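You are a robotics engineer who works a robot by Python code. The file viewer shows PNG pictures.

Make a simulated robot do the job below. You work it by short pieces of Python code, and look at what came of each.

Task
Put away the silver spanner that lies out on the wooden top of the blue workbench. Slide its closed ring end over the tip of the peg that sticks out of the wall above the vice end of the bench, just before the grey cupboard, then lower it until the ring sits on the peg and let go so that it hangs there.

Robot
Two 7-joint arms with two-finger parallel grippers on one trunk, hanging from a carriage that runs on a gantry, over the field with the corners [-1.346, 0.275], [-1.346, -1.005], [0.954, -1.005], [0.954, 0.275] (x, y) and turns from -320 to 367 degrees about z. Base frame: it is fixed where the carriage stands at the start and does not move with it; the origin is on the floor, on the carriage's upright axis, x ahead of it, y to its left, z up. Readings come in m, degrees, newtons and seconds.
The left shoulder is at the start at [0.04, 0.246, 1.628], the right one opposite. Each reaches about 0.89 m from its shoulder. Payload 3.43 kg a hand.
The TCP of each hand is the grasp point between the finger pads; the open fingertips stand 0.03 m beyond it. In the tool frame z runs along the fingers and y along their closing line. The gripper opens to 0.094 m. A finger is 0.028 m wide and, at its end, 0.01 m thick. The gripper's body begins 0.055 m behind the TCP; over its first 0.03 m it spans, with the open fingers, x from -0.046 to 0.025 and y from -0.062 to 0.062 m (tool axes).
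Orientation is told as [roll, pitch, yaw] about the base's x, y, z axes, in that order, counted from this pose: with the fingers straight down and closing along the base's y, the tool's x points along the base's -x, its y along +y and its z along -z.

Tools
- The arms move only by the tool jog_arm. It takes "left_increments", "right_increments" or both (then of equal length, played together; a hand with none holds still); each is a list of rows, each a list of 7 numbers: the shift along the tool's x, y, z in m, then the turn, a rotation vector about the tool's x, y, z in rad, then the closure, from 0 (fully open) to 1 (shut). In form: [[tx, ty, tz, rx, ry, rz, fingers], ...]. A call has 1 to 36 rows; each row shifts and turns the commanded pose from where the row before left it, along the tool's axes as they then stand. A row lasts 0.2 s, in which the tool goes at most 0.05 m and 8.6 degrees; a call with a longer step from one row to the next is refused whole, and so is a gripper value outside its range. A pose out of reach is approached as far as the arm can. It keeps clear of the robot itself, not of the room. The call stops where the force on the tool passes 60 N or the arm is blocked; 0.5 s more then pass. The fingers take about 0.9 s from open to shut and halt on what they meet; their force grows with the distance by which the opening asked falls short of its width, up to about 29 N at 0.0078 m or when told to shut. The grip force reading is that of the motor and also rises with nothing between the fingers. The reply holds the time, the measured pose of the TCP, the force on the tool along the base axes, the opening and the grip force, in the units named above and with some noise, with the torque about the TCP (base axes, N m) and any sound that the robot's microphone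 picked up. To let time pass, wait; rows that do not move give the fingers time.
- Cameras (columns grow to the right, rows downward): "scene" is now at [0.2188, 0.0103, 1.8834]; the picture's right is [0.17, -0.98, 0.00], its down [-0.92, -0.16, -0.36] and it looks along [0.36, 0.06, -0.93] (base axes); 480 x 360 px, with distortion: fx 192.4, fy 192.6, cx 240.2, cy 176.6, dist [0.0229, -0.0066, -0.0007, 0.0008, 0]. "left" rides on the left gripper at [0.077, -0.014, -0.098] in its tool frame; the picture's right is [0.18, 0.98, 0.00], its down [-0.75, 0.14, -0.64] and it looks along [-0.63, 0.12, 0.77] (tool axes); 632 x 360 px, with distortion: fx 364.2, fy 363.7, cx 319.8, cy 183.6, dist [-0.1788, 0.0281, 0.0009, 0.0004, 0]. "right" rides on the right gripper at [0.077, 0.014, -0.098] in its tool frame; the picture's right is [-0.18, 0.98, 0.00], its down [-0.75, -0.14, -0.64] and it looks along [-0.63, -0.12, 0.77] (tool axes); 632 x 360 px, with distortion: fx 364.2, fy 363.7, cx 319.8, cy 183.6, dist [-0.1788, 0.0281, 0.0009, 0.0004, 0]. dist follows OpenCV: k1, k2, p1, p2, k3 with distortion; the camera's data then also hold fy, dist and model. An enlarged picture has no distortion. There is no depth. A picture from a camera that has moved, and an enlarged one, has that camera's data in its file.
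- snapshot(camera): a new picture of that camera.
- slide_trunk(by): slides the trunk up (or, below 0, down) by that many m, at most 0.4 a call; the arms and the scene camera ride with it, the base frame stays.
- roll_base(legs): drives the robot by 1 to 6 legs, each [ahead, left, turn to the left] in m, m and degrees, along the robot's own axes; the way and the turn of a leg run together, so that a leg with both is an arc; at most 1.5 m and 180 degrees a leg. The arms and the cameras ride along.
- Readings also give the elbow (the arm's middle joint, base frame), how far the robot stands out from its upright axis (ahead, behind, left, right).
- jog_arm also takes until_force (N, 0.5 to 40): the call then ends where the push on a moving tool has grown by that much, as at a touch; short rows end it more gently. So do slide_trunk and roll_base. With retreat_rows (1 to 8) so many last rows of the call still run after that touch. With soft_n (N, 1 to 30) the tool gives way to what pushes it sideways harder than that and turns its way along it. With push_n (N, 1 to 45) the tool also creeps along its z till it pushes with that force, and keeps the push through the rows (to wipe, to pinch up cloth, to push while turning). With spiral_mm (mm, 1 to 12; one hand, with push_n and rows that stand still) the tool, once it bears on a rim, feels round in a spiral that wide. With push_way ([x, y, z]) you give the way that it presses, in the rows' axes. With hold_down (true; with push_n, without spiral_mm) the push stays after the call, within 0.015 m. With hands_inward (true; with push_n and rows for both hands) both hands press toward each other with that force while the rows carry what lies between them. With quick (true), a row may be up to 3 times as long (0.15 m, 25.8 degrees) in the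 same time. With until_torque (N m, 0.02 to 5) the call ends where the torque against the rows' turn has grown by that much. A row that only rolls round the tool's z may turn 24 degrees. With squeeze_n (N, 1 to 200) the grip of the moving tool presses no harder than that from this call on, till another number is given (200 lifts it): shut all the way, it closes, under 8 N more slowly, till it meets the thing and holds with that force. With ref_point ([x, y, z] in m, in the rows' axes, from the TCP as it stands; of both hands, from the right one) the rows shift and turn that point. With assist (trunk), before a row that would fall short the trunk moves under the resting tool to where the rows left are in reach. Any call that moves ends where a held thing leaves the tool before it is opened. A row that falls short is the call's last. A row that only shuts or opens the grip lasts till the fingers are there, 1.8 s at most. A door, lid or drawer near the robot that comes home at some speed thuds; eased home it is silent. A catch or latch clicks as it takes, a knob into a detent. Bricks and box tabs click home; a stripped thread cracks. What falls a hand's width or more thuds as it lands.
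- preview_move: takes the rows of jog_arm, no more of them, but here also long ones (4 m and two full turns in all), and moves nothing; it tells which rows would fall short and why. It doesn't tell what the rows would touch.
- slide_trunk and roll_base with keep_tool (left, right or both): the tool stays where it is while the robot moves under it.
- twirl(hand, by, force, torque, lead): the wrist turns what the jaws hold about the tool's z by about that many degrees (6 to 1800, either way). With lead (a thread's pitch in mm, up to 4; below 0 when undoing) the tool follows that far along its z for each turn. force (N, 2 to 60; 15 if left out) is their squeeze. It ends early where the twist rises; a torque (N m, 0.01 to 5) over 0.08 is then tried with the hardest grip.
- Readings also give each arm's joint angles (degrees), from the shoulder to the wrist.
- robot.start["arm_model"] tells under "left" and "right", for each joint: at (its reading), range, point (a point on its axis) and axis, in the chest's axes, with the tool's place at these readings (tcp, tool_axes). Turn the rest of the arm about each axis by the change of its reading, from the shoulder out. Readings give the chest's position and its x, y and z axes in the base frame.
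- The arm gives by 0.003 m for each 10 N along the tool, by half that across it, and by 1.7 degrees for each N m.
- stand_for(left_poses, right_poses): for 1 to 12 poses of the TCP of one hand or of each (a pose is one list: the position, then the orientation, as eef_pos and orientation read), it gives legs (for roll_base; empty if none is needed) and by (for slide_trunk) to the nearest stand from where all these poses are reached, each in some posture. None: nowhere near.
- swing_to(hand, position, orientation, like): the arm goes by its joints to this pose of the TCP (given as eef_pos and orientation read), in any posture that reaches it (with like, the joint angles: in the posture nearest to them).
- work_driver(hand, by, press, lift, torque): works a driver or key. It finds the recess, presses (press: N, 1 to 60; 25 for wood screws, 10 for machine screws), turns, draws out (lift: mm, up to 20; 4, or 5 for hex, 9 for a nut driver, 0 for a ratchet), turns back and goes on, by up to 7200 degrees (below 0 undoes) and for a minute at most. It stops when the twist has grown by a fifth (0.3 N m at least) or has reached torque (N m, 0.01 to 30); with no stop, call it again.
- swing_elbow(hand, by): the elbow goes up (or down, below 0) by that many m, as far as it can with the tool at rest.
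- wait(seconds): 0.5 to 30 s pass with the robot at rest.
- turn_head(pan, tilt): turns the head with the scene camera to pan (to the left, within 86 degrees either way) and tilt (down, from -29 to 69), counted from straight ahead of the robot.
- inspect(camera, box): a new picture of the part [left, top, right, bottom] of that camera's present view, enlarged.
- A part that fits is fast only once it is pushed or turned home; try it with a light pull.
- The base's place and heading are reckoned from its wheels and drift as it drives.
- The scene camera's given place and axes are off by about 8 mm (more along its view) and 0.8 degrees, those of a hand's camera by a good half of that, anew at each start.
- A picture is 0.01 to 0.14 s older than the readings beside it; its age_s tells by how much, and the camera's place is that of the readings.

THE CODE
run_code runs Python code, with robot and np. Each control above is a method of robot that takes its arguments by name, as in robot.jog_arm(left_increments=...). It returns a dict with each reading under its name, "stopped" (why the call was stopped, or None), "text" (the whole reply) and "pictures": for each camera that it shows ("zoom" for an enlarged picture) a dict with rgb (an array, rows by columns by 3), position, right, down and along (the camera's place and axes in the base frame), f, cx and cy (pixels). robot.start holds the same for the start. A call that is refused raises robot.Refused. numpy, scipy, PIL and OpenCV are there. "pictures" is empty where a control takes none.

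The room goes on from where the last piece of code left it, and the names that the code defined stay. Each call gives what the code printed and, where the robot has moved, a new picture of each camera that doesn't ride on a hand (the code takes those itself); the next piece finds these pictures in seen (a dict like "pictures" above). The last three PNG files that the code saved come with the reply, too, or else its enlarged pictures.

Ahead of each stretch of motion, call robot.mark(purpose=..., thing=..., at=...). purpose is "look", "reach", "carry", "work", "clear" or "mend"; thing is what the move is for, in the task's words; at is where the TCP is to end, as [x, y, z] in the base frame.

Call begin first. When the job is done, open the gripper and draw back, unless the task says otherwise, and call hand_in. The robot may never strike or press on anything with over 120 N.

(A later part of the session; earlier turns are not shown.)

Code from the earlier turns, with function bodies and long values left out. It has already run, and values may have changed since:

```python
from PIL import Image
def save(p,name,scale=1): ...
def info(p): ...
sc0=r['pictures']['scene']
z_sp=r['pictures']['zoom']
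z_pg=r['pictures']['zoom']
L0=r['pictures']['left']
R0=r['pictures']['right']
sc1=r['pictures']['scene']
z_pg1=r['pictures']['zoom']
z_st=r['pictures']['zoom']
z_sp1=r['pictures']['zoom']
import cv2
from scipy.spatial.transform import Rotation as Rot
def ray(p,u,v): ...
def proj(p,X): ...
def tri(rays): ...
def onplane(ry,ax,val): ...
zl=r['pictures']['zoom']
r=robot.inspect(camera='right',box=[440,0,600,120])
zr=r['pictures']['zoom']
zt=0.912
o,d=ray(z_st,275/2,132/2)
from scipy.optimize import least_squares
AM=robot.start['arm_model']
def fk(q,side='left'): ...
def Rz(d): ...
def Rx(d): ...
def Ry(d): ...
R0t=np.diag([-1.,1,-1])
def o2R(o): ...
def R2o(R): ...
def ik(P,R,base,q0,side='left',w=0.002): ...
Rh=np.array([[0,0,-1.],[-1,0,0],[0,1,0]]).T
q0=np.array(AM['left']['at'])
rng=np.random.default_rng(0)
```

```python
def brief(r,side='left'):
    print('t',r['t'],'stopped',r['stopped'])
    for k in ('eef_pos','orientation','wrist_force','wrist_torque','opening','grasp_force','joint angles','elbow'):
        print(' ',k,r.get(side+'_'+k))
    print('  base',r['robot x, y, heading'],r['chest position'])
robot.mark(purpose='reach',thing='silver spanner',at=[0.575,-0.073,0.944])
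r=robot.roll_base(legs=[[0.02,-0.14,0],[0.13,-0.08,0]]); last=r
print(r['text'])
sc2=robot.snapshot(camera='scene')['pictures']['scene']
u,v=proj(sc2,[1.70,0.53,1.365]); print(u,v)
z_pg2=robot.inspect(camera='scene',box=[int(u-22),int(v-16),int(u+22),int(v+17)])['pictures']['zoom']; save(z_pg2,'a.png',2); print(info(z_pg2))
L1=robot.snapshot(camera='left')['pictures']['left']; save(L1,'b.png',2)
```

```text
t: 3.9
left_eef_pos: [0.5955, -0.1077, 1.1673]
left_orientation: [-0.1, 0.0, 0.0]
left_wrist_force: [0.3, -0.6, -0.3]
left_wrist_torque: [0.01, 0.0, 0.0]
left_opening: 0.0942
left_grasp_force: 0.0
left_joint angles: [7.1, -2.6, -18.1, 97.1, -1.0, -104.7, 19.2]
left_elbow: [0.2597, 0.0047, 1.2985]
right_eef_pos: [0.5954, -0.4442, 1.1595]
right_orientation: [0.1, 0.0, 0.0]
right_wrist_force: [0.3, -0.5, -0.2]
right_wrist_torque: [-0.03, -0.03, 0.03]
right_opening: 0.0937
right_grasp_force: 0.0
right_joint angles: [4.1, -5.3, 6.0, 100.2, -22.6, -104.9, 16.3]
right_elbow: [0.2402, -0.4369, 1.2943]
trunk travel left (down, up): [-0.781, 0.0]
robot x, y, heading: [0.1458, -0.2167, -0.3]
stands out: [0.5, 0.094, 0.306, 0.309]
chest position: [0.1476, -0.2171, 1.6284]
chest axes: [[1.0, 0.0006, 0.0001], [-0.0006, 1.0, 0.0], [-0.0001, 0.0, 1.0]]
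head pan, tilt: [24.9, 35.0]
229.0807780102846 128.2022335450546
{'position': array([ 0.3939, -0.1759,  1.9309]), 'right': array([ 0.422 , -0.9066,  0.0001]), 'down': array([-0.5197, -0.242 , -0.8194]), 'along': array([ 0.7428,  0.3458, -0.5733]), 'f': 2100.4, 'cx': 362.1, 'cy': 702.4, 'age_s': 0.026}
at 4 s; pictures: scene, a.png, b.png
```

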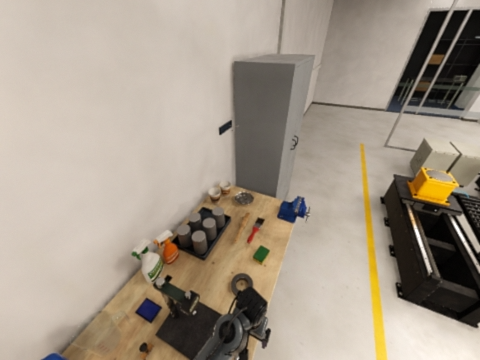

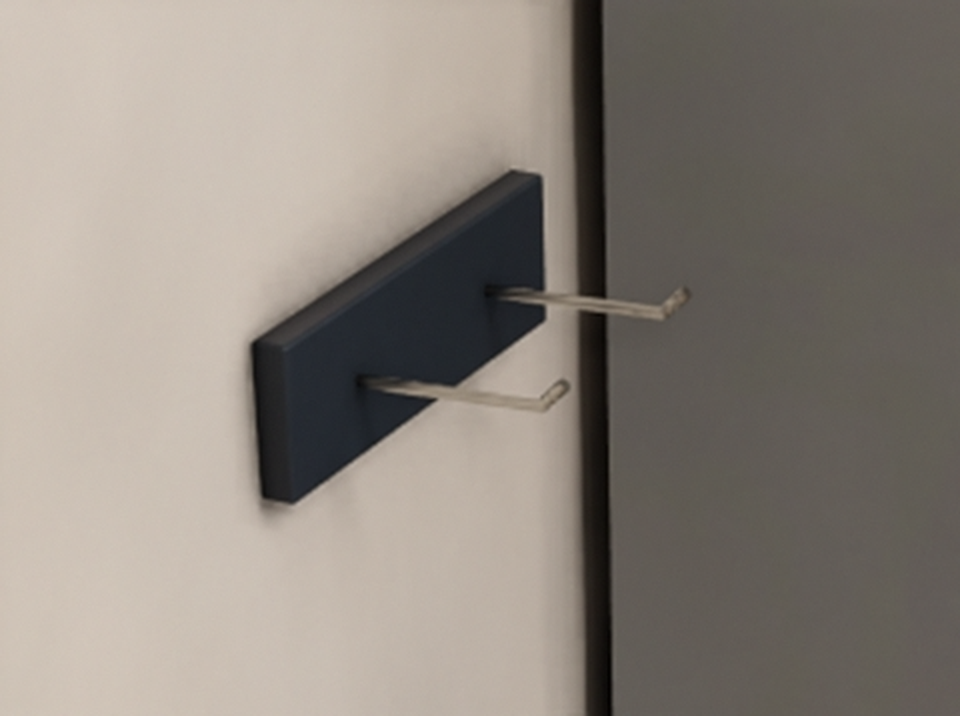

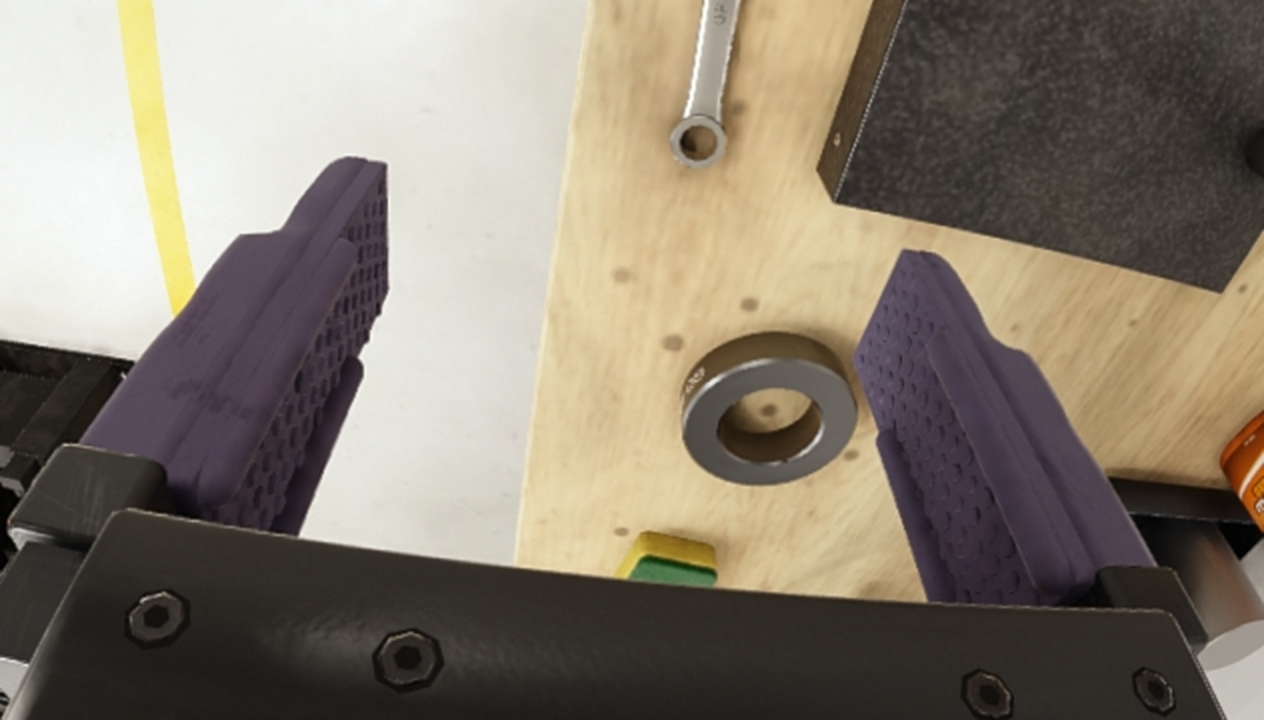

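```python
F1=dict(root1=(378,421),bend1=(580,445),tip1=(608,426),root2=(481,326),bend2=(679,349),tip2=(707,326),c_nt=(319,382),c_nb=(311,551),c_ft=(527,202),c_fb=(517,359))
F2=dict(root1=(365,382),bend1=(541,405),tip1=(565,385),root2=(492,291),bend2=(662,313),tip2=(686,292),c_nt=(286,346),c_nb=(293,503),c_ft=(541,176),c_fb=(545,321))
for k in F1: print(k,tri([ray(z_pg1,F1[k][0]/2,F1[k][1]/2),ray(z_pg2,F2[k][0]/2,F2[k][1]/2)]))
print('plate far corner',tri([ray(L0,386/2,369/2),ray(L1,838/2,202/2)]))
print('knots',tri([ray(L0,341/2,458/2),ray(L1,673/2,342/2)]),tri([ray(L0,388/2,430/2),ray(L1,749/2,304/2)]))
print('G',tri([ray(zl,632/2,668/2),ray(L1,720/2,20/2)]))
for z in (0.90,0.91,0.92): print('ring',onplane(ray(L1,698/2,141/2),2,z),onplane(ray(L1,718/2,20/2),2,z))
z2=robot.inspect(camera='scene',box=[140,260,260,350])['pictures']['zoom']; save(z2,'a.png',2)
```

```text
root1 (array([1.6709, 0.5631, 1.3578]), [0.0002, 0.0002])
bend1 (array([1.6722, 0.4917, 1.3605]), [0.0002, 0.0002])
tip1 (array([1.6758, 0.4837, 1.3676]), [0.0006, 0.0006])
root2 (array([1.7693, 0.5622, 1.3593]), [0.0004, 0.0004])
bend2 (array([1.7639, 0.4875, 1.3641]), [0.0004, 0.0004])
tip2 (array([1.7676, 0.4794, 1.3723]), [0.0004, 0.0004])
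c_nt (array([1.6231, 0.5668, 1.3871]), [0.0004, 0.0004])
c_nb (array([1.6199, 0.566 , 1.3299]), [0.0002, 0.0002])
c_ft (array([1.8134, 0.5628, 1.3902]), [0.0003, 0.0003])
c_fb (array([1.8137, 0.5629, 1.3323]), [0.0003, 0.0003])
plate far corner (array([ 0.6598, -0.    ,  0.9517]), [0.0, 0.0])
knots (array([ 0.7916, -0.0512,  0.9093]), [0.0008, 0.0008]) (array([ 0.7532, -0.0134,  0.911 ]), [0.0003, 0.0003])
G (array([ 0.5954, -0.0719,  0.9186]), [0.0, 0.0])
ring [ 0.6633 -0.0653  0.9   ] [ 0.5996 -0.0701  0.9   ]
ring [ 0.6594 -0.0669  0.91  ] [ 0.5974 -0.0715  0.91  ]
ring [ 0.6555 -0.0685  0.92  ] [ 0.5953 -0.073   0.92  ]
at 4 s; pictures: a.png
```

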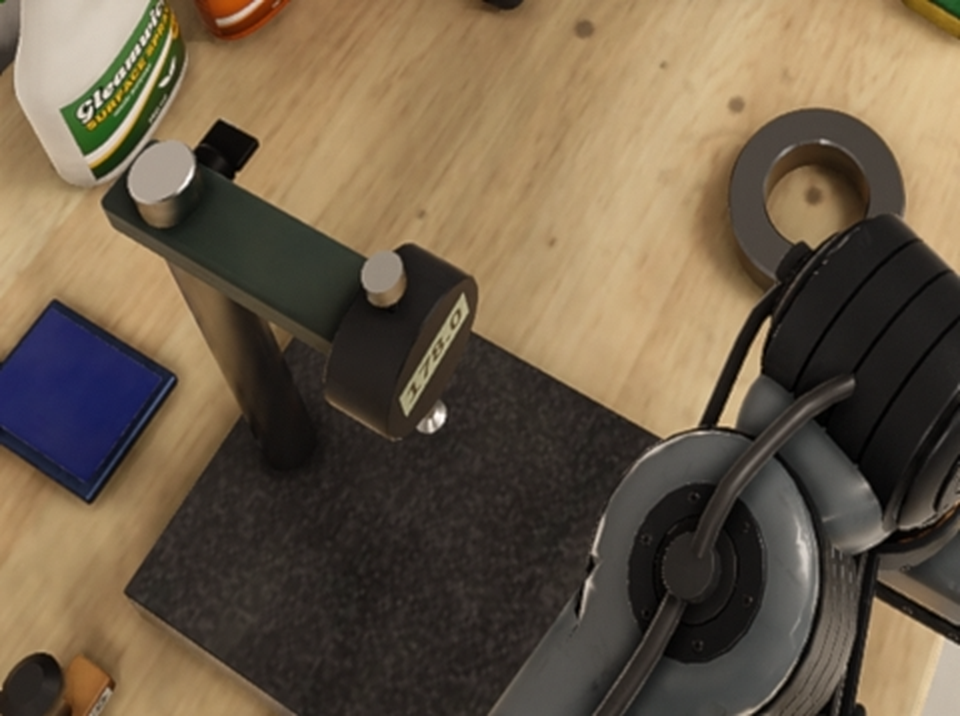

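```python
print('col top',tri([ray(z_st,275/2,132/2),ray(z2,162/2,172/2)]))
print('gauge top',tri([ray(z_st,490/2,203/2),ray(z2,382/2,272/2)]))
print('gauge corner',tri([ray(z_st,527/2,215/2),ray(z2,475/2,280/2)]))
def pose(r,side='left'): return np.array(r[side+'_eef_pos']),o2R(r[side+'_orientation'])
def rows_from(P0,R0,poses,grips):
    rows=[];P,R=np.array(P0),R0
    if np.isscalar(grips): grips=[grips]*len(poses)
    for (p,Rn),g in zip(poses,grips):
        rows.append([*(R.T@(np.array(p)-P)),*Rot.from_matrix(R.T@Rn).as_rotvec(),float(g)])
        P,R=np.array(p),Rn
    return [[float(x) for x in row] for row in rows]
def ease(s): return 0.5-0.5*np.cos(np.pi*np.clip(s,0,1))
def slerp(R0,R1,s): return R0@Rot.from_rotvec(Rot.from_matrix(R0.T@R1).as_rotvec()*s).as_matrix()
def line(P0,R0,P1,R1,n,e=True):
    return [(np.array(P0)+(np.array(P1)-P0)*s,slerp(R0,R1,s)) for s in [(ease(i/n) if e else i/n) for i in range(1,n+1)]]
P,R=pose(last)
Rg=o2R([0,0,3.3]); Pg=np.array([0.578,-0.0735,0.99])
rows=rows_from(P,R,line(P,R,Pg,Rg,8),np.linspace(0.1,0.5,8))
print(robot.preview_move(left_increments=rows)['text'])
print(ik([0.578,-0.0735,0.94],Rg,[0.1476,-0.217,0],q0))
```

```text
col top (array([0.5904, 0.2262, 1.2376]), [0.0004, 0.0004])
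gauge top (array([0.5902, 0.1018, 1.2637]), [0.0002, 0.0002])
gauge corner (array([0.6209, 0.0862, 1.2084]), [0.0002, 0.0002])
every row is in reach
(array([ 21.7073,  11.6948, -40.9909,  52.0297, -41.3576, -54.3915,
        75.6912]), np.float64(2.6342773982420688e-06), array([[ 0.1876, -0.0438,  1.628 ],
       [ 0.1876,  0.0292,  1.628 ],
       [ 0.2244,  0.0497,  1.5356],
       [ 0.3338,  0.0777,  1.3246],
       [ 0.5588, -0.0129,  1.1755],
       [ 0.578 , -0.0735,  1.13  ],
       [ 0.578 , -0.0735,  1.075 ]]))
at 4 s; pictures: scene
```

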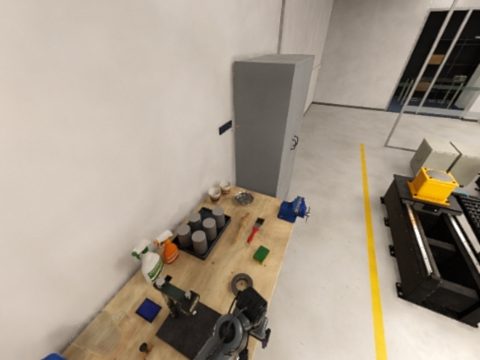

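```python
robot.mark(purpose='reach',thing='silver spanner',at=[0.578,-0.0735,0.942])
Pg=np.array([0.578,-0.0735,0.972])
rows=rows_from(P,R,line(P,R,Pg,Rg,9),np.linspace(0.1,0.5,9))
r=robot.jog_arm(left_increments=rows); last=r; brief(r); print(r['pictures'].keys())
L2=robot.snapshot(camera='left')['pictures']['left']; save(L2,'b.png',2); print(info(L2))
```

```text
t 6.1 stopped None
  eef_pos [0.5788, -0.0732, 0.9725]
  orientation [0.1, -0.1, 3.1]
  wrist_force [-0.7, -0.6, 0.2]
  wrist_torque [0.01, 0.0, 0.02]
  opening 0.0469
  grasp_force 0.1
  joint angles [6.2, -1.4, -15.0, 67.1, -0.4, -73.4, 18.5]
  elbow [0.2527, 0.0147, 1.296]
  base [0.1463, -0.2169, -0.3] [0.148, -0.2173, 1.6284]
dict_keys([])
{'position': array([ 0.5029, -0.0922,  1.0684]), 'right': array([-0.2374,  0.9714,  0.0038]), 'down': array([0.7458, 0.1797, 0.6415]), 'along': array([ 0.6225,  0.1551, -0.7671]), 'f': 364.2, 'cx': 319.8, 'cy': 183.6, 'fy': 363.7, 'dist': array([-0.1788,  0.0281,  0.0009,  0.0004,  0.    ]), 'model': 'radial', 'age_s': 0.025}
at 6 s; pictures: scene, b.png
```

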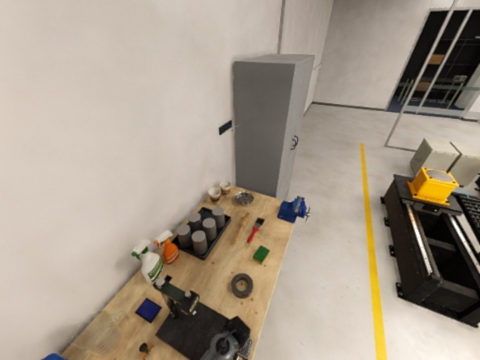

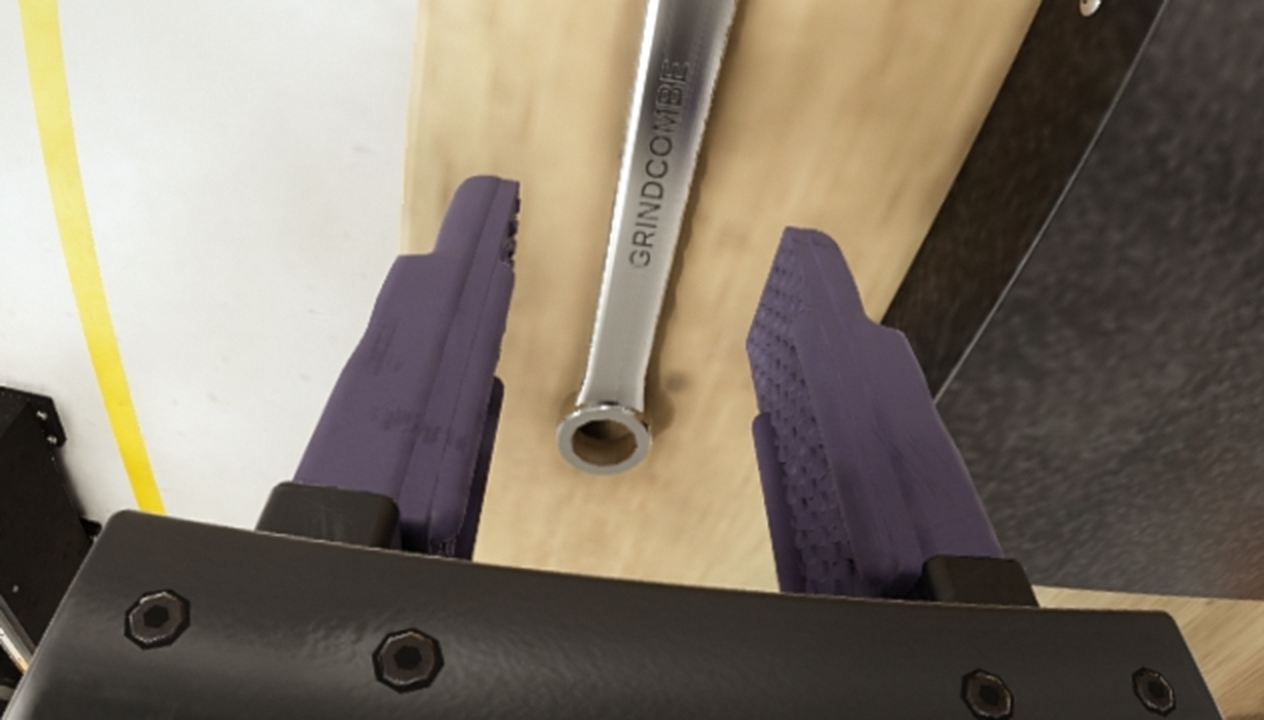

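```python
print('ring',tri([ray(L1,698/2,141/2),ray(L2,604/2,440/2)]))
print('G',tri([ray(zl,632/2,668/2),ray(L1,720/2,20/2),ray(L2,640/2,259/2)]))
print('E',tri([ray(zl,585/2,467/2),ray(L2,675/2,71/2)]))
P,R=pose(last)
def tool(X): return R.T@(np.array(X)-P)
for (u,v) in [(647,0),(736,14),(615,200),(685,212),(584,385),(645,395),(604,440),(558,435),(650,445),(571,436),(637,444)]:
    X=onplane(ray(L2,u/2,v/2),2,0.917); print((u,v),X,tool(X))
# finger corners in tool frame by nominal camera
def tcam(p,P,R):
    q=dict(p); q['position']=R.T@(p['position']-P)
    for k in ('right','down','along'): q[k]=R.T@p[k]
    return q
T2=tcam(L2,P,R); print(info(T2))
for z in (0.03,0.02,0.015):
    print(z,[onplane(ray(T2,u/2,v/2),2,z) for u,v in [(519,181),(786,227),(747,346),(386,163),(904,251),(388,290),(855,357)]])
```

```text
ring (array([ 0.6576, -0.0662,  0.9149]), [0.0014, 0.0014])
G (array([ 0.5943, -0.0711,  0.9182]), [0.0013, 0.0014, 0.0026])
E (array([ 0.5462, -0.0736,  0.9209]), [0.0011, 0.0011])
(647, 0) [ 0.5335 -0.0826  0.917 ] [ 0.0459 -0.0071  0.0554]
(736, 14) [ 0.5318 -0.0648  0.917 ] [0.0466 0.0109 0.0554]
(615, 200) [ 0.5785 -0.0789  0.917 ] [ 0.0007 -0.0058  0.0555]
(685, 212) [ 0.5777 -0.0625  0.917 ] [0.0007 0.0106 0.0555]
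(584, 385) [ 0.6356 -0.075   0.917 ] [-0.0565 -0.005   0.0556]
(645, 395) [ 0.6353 -0.0577  0.917 ] [-0.0571  0.0123  0.0556]
(604, 440) [ 0.6556 -0.0652  0.917 ] [-0.077   0.0038  0.0556]
(558, 435) [ 0.6567 -0.0788  0.917 ] [-0.0774 -0.0099  0.0556]
(650, 445) [ 0.6545 -0.0514  0.917 ] [-0.0766  0.0176  0.0557]
(571, 436) [ 0.6562 -0.075   0.917 ] [-0.0771 -0.0061  0.0556]
(637, 444) [ 0.6549 -0.0553  0.917 ] [-0.0769  0.0137  0.0557]
{'position': array([ 0.0766, -0.0147, -0.0961]), 'right': array([ 0.1845,  0.9828, -0.0024]), 'down': array([-0.7555,  0.1402, -0.6399]), 'along': array([-0.6286,  0.1199,  0.7684]), 'f': 364.2, 'cx': 319.8, 'cy': 183.6, 'fy': 363.7, 'dist': array([-0.1788,  0.0281,  0.0009,  0.0004,  0.    ]), 'model': 'radial', 'age_s': 0.025}
0.03 [array([ 0.0143, -0.0258,  0.03  ]), array([0.0141, 0.0266, 0.03  ]), array([-0.0162,  0.0272,  0.03  ]), array([ 0.0141, -0.0512,  0.03  ]), array([0.0138, 0.0523, 0.03  ]), array([-0.0153, -0.0513,  0.03  ]), array([-0.0146,  0.0523,  0.03  ])]
0.02 [array([ 0.0192, -0.0249,  0.02  ]), array([0.0191, 0.0234, 0.02  ]), array([-0.0088,  0.0238,  0.02  ]), array([ 0.019 , -0.0483,  0.02  ]), array([0.0188, 0.047 , 0.02  ]), array([-0.008 , -0.0484,  0.02  ]), array([-0.0074,  0.047 ,  0.02  ])]
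0.015 [array([ 0.0217, -0.0245,  0.015 ]), array([0.0215, 0.0217, 0.015 ]), array([-0.0051,  0.0222,  0.015 ]), array([ 0.0215, -0.0469,  0.015 ]), array([0.0213, 0.0444, 0.015 ]), array([-0.0043, -0.0469,  0.015 ]), array([-0.0037,  0.0444,  0.015 ])]
at 6 s; pictures: none, as the robot has not moved
```

```python
robot.mark(purpose='reach',thing='silver spanner',at=[0.578,-0.0712,0.932])
Rg=o2R([0,0,3.9])
poses=line(P,R,np.array([0.578,-0.0712,0.943]),Rg,6,e=False)+[(np.array([0.578,-0.0712,0.943-0.0018*i]),Rg) for i in range(1,12)]
r=robot.jog_arm(left_increments=rows_from(P,R,poses,list(np.linspace(0.52,0.62,6))+[0.62]*11),until_force=3); last=r; brief(r)
print(r['text'][:400])
L3=robot.snapshot(camera='left')['pictures']['left']; save(L3,'b.png',2)
```

```text
t 9.6 stopped stopped in row 15 (left hand): the force on the tool changed by as much as was asked; the commanded pose now lies on the row's line, as far along as the tool got
  eef_pos [0.5776, -0.0734, 0.9305]
  orientation [0.2, 0.1, 4.2]
  wrist_force [-0.7, 0.2, 0.3]
  wrist_torque [-0.01, 0.03, 0.01]
  opening 0.035
  grasp_force 0.1
  joint angles [10.0, -2.6, -14.6, 54.8, 0.1, -65.3, 18.8]
  elbow [0.2737, 0.009, 1.2997]
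  base [0.1463, -0.2169, -0.3] [0.148, -0.2173, 1.6284]
t: 9.6
left_eef_pos: [0.5776, -0.0734, 0.9305]
left_orientation: [0.2, 0.1, 4.2]
left_wrist_force: [-0.7, 0.2, 0.3]
left_wrist_torque: [-0.01, 0.03, 0.01]
left_opening: 0.035
left_grasp_force: 0.1
left_joint angles: [10.0, -2.6, -14.6, 54.8, 0.1, -65.3, 18.8]
left_elbow: [0.2737, 0.009, 1.2997]
right_eef_pos: [0.5958, -0.4446, 1.1594]
right_orientation: [0.1, 0.0, 0.0]
right_wrist_force: [-0.4, 0.
at 10 s; pictures: scene, b.png
```

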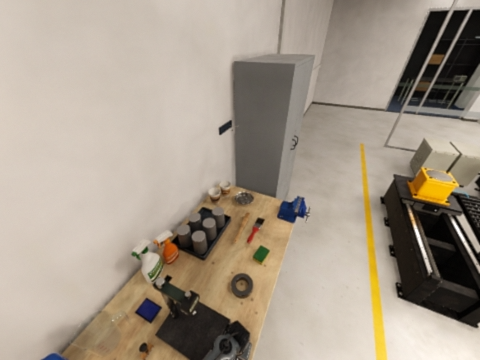

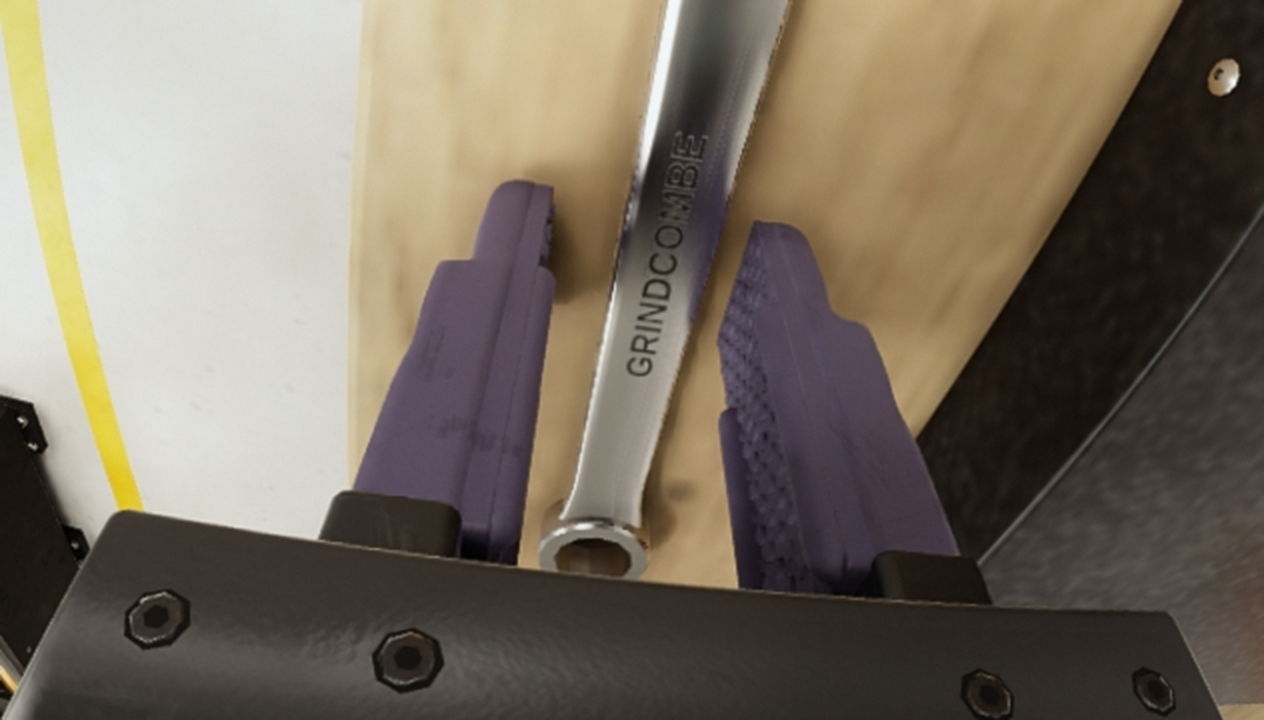

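```python
robot.mark(purpose='reach',thing='silver spanner',at=[0.578,-0.072,0.931])
r=robot.jog_arm(left_increments=[[0,0.001,-0.0004,0,0,0,0.7],[0,0,0,0,0,0,1.0]]); last=r; brief(r)
L4=robot.snapshot(camera='left')['pictures']['left']; save(L4,'a.png',2)
# plan of the carry
Rpre=Rx(-20)@Rh
for base in ([0.95,-0.1,-45],[0.95,-0.05,-45],[0.95,-0.05,-40],[0.95,-0.1,-55],[0.95,-0.1,-45,1.56],[0.95,-0.15,-45,1.53]):
  q=q0
  for Pp,Rr in (([1.66,0.37,1.33],Rpre),([1.66,0.43,1.31],Rpre),([1.66,0.5,1.28],Rh)):
    q,e,pts=ik(Pp,Rr,base,[-20,60,10,70,40,-98,70] if q is q0 else q)
    print(base,Pp,np.round(q),round(e,4),'elbow',pts[3])
```

```text
t 10.4 stopped None
  eef_pos [0.5775, -0.0715, 0.9304]
  orientation [0.2, 0.1, 4.2]
  wrist_force [-0.4, 0.1, -0.1]
  wrist_torque [0.02, -0.01, -0.01]
  opening 0.0169
  grasp_force 29.7
  joint angles [9.8, -2.5, -14.5, 55.1, 0.0, -65.4, 18.8]
  elbow [0.2744, 0.0056, 1.2986]
  base [0.1463, -0.2169, -0.3] [0.148, -0.2173, 1.6284]
[0.95, -0.1, -45] [1.66, 0.37, 1.33] [ -32.   62.   22.   79.   17. -107.   97.] 0.0 elbow [1.3284 0.2992 1.4845]
[0.95, -0.1, -45] [1.66, 0.43, 1.31] [-27.  61.  14.  66.  45. -97.  72.] 0.0 elbow [1.3319 0.2888 1.4715]
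[0.95, -0.1, -45] [1.66, 0.5, 1.28] [ -4.  58. -17.  32.  45. -81.  82.] 0.0 elbow [1.3658 0.2335 1.441 ]
[0.95, -0.05, -45] [1.66, 0.37, 1.33] [ -25.   62.   17.   83.   10. -113.  104.] 0.0 elbow [1.3395 0.337  1.4778]
[0.95, -0.05, -45] [1.66, 0.43, 1.31] [ -28.   62.   14.   74.   31. -104.   87.] 0.0 elbow [1.3349 0.3423 1.4807]
[0.95, -0.05, -45] [1.66, 0.5, 1.28] [ -4.  61. -26.  41.  52. -92.  79.] 0.0 elbow [1.3682 0.2895 1.4499]
[0.95, -0.05, -40] [1.66, 0.37, 1.33] [  -9.   64.   -1.   80.   13. -113.  102.] 0.0 elbow [1.3421 0.341  1.4783]
[0.95, -0.05, -40] [1.66, 0.43, 1.31] [ -13.   64.   -1.   73.   27. -105.   91.] 0.0 elbow [1.3332 0.3483 1.4778]
[0.95, -0.05, -40] [1.66, 0.5, 1.28] [ 11.  59. -41.  38.  51. -93.  79.] 0.0 elbow [1.3654 0.2903 1.4463]
[0.95, -0.1, -55] [1.66, 0.37, 1.33] [ -48.   49.   49.   82.   -9. -103.  114.] 0.0 elbow [1.3179 0.277  1.476 ]
[0.95, -0.1, -55] [1.66, 0.43, 1.31] [-42.  51.  34.  65.  55. -92.  61.] 0.0 elbow [1.3359 0.2585 1.463 ]
[0.95, -0.1, -55] [1.66, 0.5, 1.28] [-22.  54.  10.  30.  49. -73.  77.] 0.0 elbow [1.3752 0.2037 1.4346]
[0.95, -0.1, -45, 1.56] [1.66, 0.37, 1.33] [ -34.   59.   40.   86.   -9. -111.  107.] 0.0 elbow [1.3181 0.3074 1.4189]
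[0.95, -0.1, -45, 1.56] [1.66, 0.43, 1.31] [ -40.   59.   42.   80.   -1. -102.  102.] 0.0 elbow [1.3074 0.3178 1.4268]
[0.95, -0.1, -45, 1.56] [1.66, 0.5, 1.28] [-21.  66.  -5.  48.  55. -90.  70.] 0.0 elbow [1.355  0.2787 1.4169]
[0.95, -0.15, -45, 1.53] [1.66, 0.37, 1.33] [ -38.   59.   52.   84.  -19. -107.  110.] 0.0 elbow [1.3089 0.2669 1.3967]
[0.95, -0.15, -45, 1.53] [1.66, 0.43, 1.31] [-41.  63.  36.  70.  49. -97.  57.] 0.0 elbow [1.3212 0.2656 1.4097]
[0.95, -0.15, -45, 1.53] [1.66, 0.5, 1.28] [-20.  63.   8.  42.  56. -77.  61.] 0.0 elbow [1.3518 0.227  1.3799]
at 10 s; pictures: scene, a.png
```

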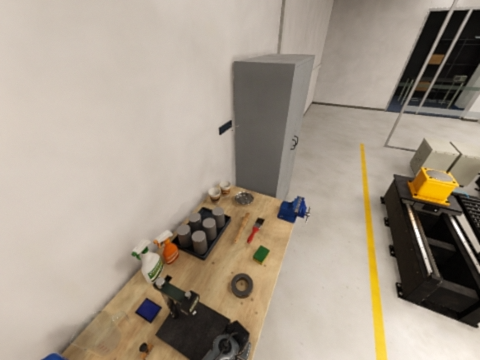

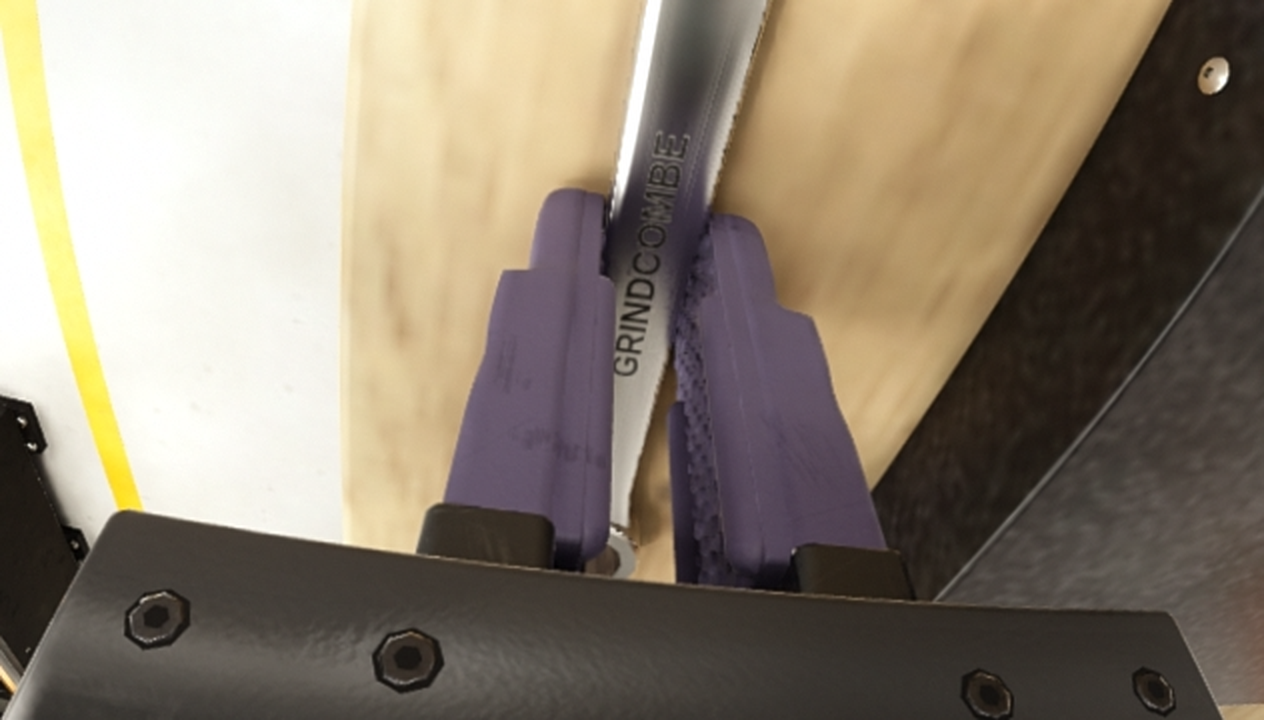

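```python
P,R=pose(last); Pgrip,Rgrip=P.copy(),R.copy()
P1=np.array([0.68,-0.05,1.32]); R1=o2R([0,-70,20])
n=18; poses=[]
for i in range(1,n+1):
    s=ease(i/n); s2=ease((i-2.5)/(n-2.5))
    p=P+(P1-P)*np.array([s2,s2,s]); poses.append((p,slerp(R,R1,s2)))
print([round(float((p+Rr@np.array([0.13,0,0.03]))[2]),3) for p,Rr in poses])
rows=rows_from(P,R,poses,1.0)
print(np.max([np.linalg.norm(x[:3]) for x in rows]),np.degrees(np.max([np.linalg.norm(x[3:6]) for x in rows])))
pv=robot.preview_move(left_increments=rows)['text']; print(pv)
if 'every row is in reach' in pv:
    robot.mark(purpose='carry',thing='silver spanner',at=[float(x) for x in P1])
    r=robot.jog_arm(left_increments=rows); last=r; brief(r)
    L5=robot.snapshot(camera='left')['pictures']['left']; save(L5,'a.png',2)
    sc=robot.snapshot(camera='scene')['pictures']['scene']
    P,R=pose(last); u,v=proj(sc,P+R@np.array([-0.03,0,0.025])); print(u,v)
    z5=robot.inspect(camera='scene',box=[int(u-40),int(v-30),int(u+40),int(v+30)])['pictures']['zoom']; save(z5,'b.png',2); pose5=(P,R)
```

```text
[0.904, 0.912, 0.926, 0.943, 0.96, 0.979, 0.999, 1.02, 1.041, 1.063, 1.085, 1.107, 1.128, 1.147, 1.164, 1.177, 1.185, 1.188]
0.035410901638681935 7.23526272663621
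every row is in reach
t 12.8 stopped stopped in row 10 (left hand): the held thing left the tool; the commanded pose is now the measured one
  eef_pos [0.6182, -0.0632, 1.1343]
  orientation [2.5, -27.7, 9.4]
  wrist_force [-0.8, 0.0, 0.1]
  wrist_torque [-0.04, 0.04, 0.0]
  opening 0.0
  grasp_force 22.7
  joint angles [5.5, 19.4, -40.2, 101.5, 21.9, -76.6, 31.0]
  elbow [0.2408, 0.1224, 1.3048]
  base [0.1463, -0.2169, -0.3] [0.1479, -0.2174, 1.6284]
240.60795412534043 314.282678288311
at 13 s; pictures: scene, a.png, b.png
```

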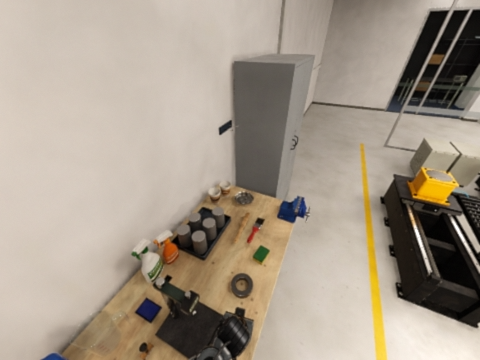

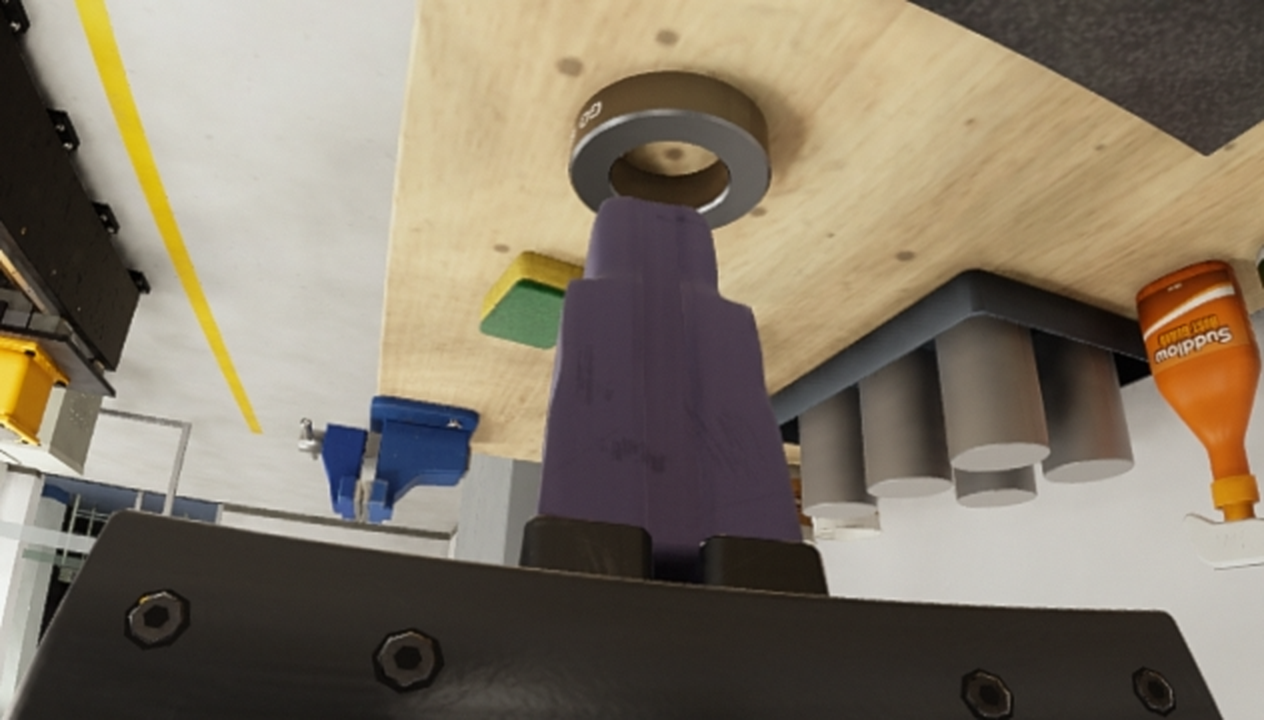

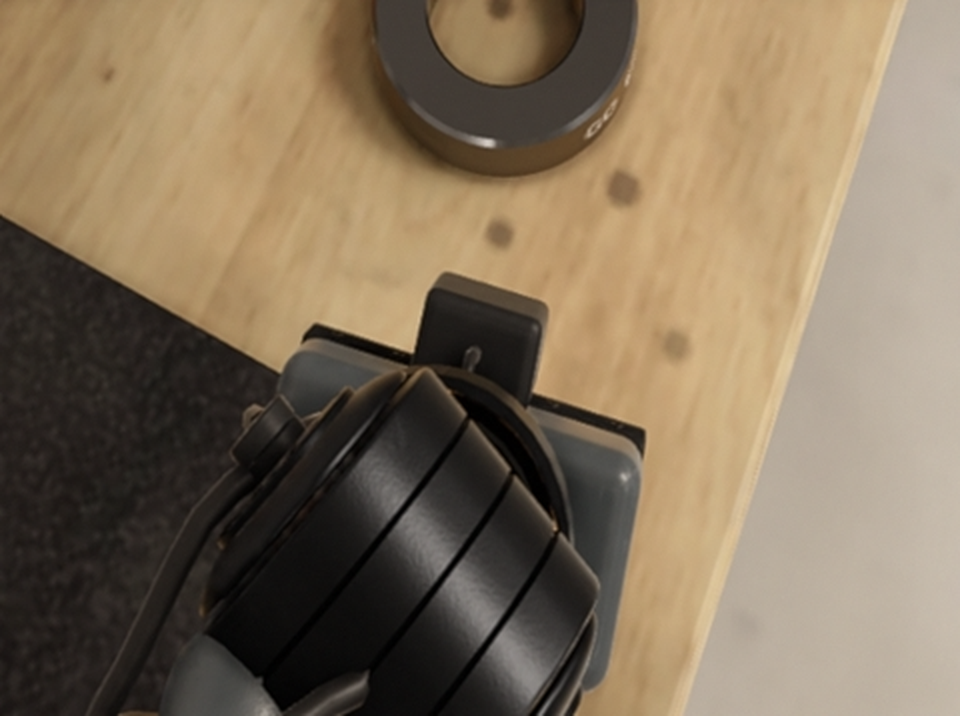

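```python
print(last['text'])
R5=robot.snapshot(camera='right')['pictures']['right']; save(R5,'a.png',2)
z=robot.inspect(camera='scene',box=[160,270,320,360])['pictures']['zoom']; save(z,'b.png',2)
```

```text
t: 12.8
left_eef_pos: [0.6182, -0.0632, 1.1343]
left_orientation: [2.5, -27.7, 9.4]
left_wrist_force: [-0.8, 0.0, 0.1]
left_wrist_torque: [-0.04, 0.04, 0.0]
left_opening: 0.0
left_grasp_force: 22.7
left_joint angles: [5.5, 19.4, -40.2, 101.5, 21.9, -76.6, 31.0]
left_elbow: [0.2408, 0.1224, 1.3048]
right_eef_pos: [0.5957, -0.4446, 1.1594]
right_orientation: [0.1, 0.0, 0.0]
right_wrist_force: [-0.5, -0.2, 0.5]
right_wrist_torque: [-0.02, 0.0, -0.02]
right_opening: 0.0937
right_grasp_force: 0.0
right_joint angles: [4.1, -5.3, 6.0, 100.2, -22.6, -104.9, 16.3]
right_elbow: [0.2402, -0.4369, 1.2943]
left joints allow a turn about the tool's z of: [360.0, -120.0]
trunk travel left (down, up): [-0.781, 0.0]
robot x, y, heading: [0.1463, -0.2169, -0.3]
stands out: [0.499, 0.094, 0.417, 0.309]
chest position: [0.1479, -0.2174, 1.6284]
chest axes: [[1.0, 0.0006, -0.0001], [-0.0006, 1.0, -0.0001], [0.0001, 0.0001, 1.0]]
head pan, tilt: [24.9, 35.0]
stopped in row 10 (left hand): the held thing left the tool; the commanded pose is now the measured one
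at 13 s; pictures: a.png, b.png
```

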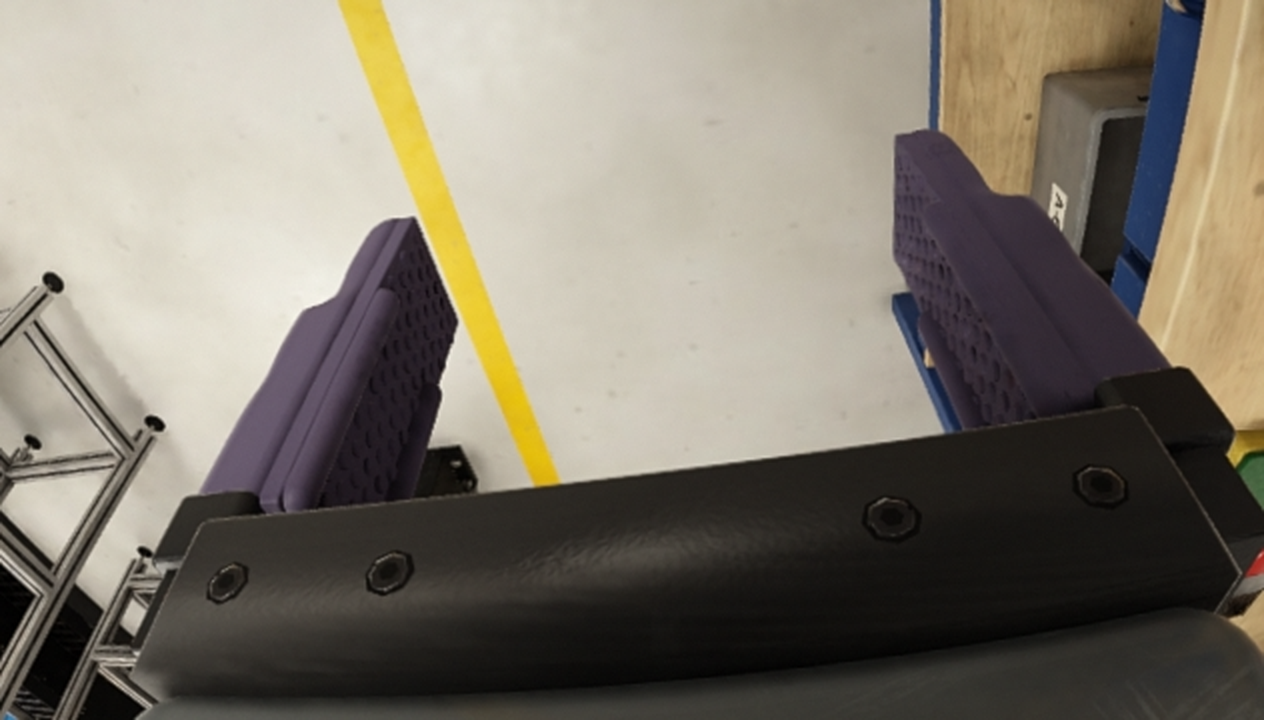

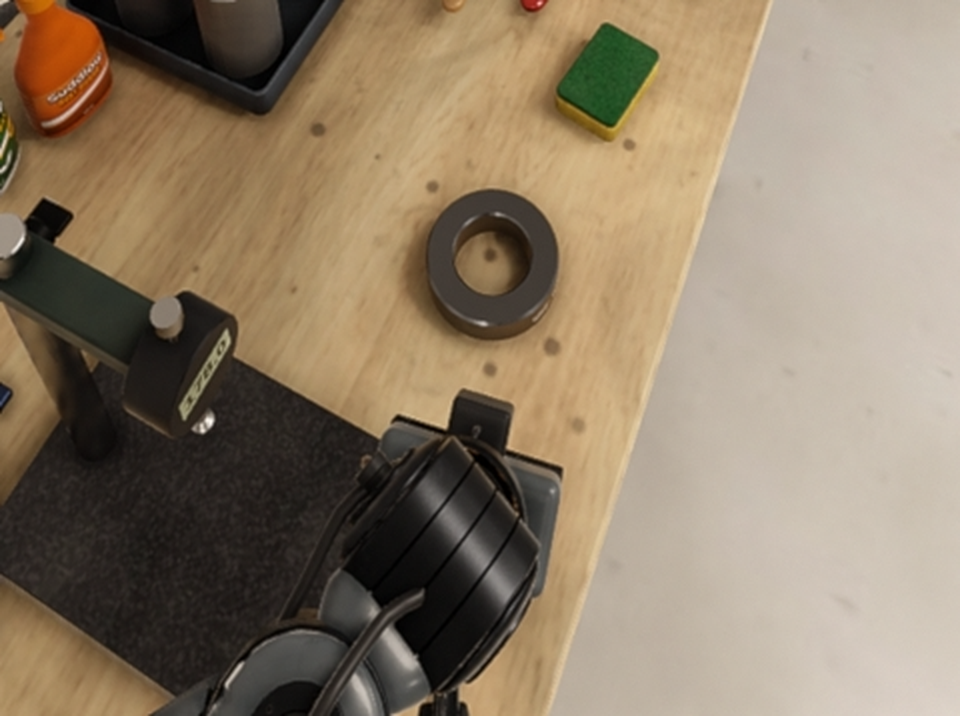

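```python
robot.mark(purpose='mend',thing='silver spanner',at=last['left_eef_pos'])
r=robot.turn_head(pan=-15,tilt=68); last=r
sc6=robot.snapshot(camera='scene')['pictures']['scene']
u,v=proj(sc6,[0.54,-0.07,0.9]); print(u,v)
z6=robot.inspect(camera='scene',box=[int(u-44),int(v-33),int(u+44),int(v+33)])['pictures']['zoom']; save(z6,'b.png',2)
```

```text
199.67851381368467 226.85557574658688
at 14 s; pictures: scene, b.png
```

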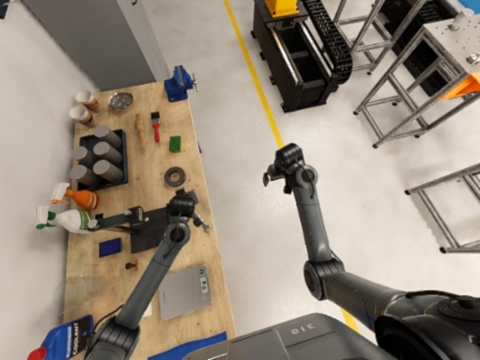

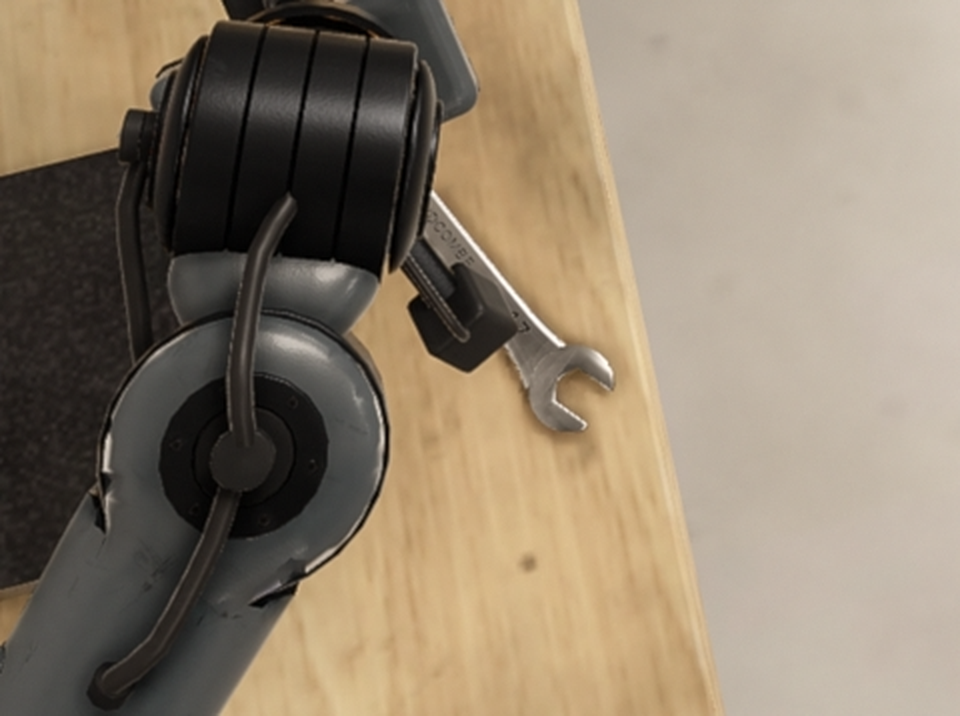

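```python
for n,(u,v) in dict(E=(468,261),D=(431,217),s17=(517,322),throat=(566,378),edge1=(578,0),edge2=(722,715),knot=(529,563)).items():
    print(n,onplane(ray(z6,u/2,v/2),2,0.906))
print('old scene E',onplane(ray(z_sp,239,188),2,0.906),'17',onplane(ray(z_sp,235,227),2,0.906),'knot',onplane(ray(z_sp,208,306),2,0.906),'edge',onplane(ray(z_sp,322,0),2,0.906),onplane(ray(z_sp,279,357),2,0.906))
im=Image.fromarray(L3['rgb']).crop((220,40,440,300)).resize((880,1040),Image.LANCZOS); im.save('a.png')
im=Image.fromarray(L4['rgb']).crop((220,40,440,300)).resize((880,1040),Image.LANCZOS); im.save('b.png')
```

```text
E [ 0.589  -0.0716  0.906 ]
D [ 0.6136 -0.0585  0.906 ]
s17 [ 0.5558 -0.0883  0.906 ]
throat [ 0.5254 -0.1051  0.906 ]
edge1 [ 0.6998 -0.1457  0.906 ]
edge2 [ 0.3698 -0.1423  0.906 ]
knot [ 0.4517 -0.0739  0.906 ]
old scene E [ 0.5629 -0.0787  0.906 ] 17 [ 0.5264 -0.0797  0.906 ] knot [ 0.4523 -0.0655  0.906 ] edge [ 0.7639 -0.1336  0.906 ] [ 0.4193 -0.1304  0.906 ]
at 14 s; pictures: a.png, b.png
```

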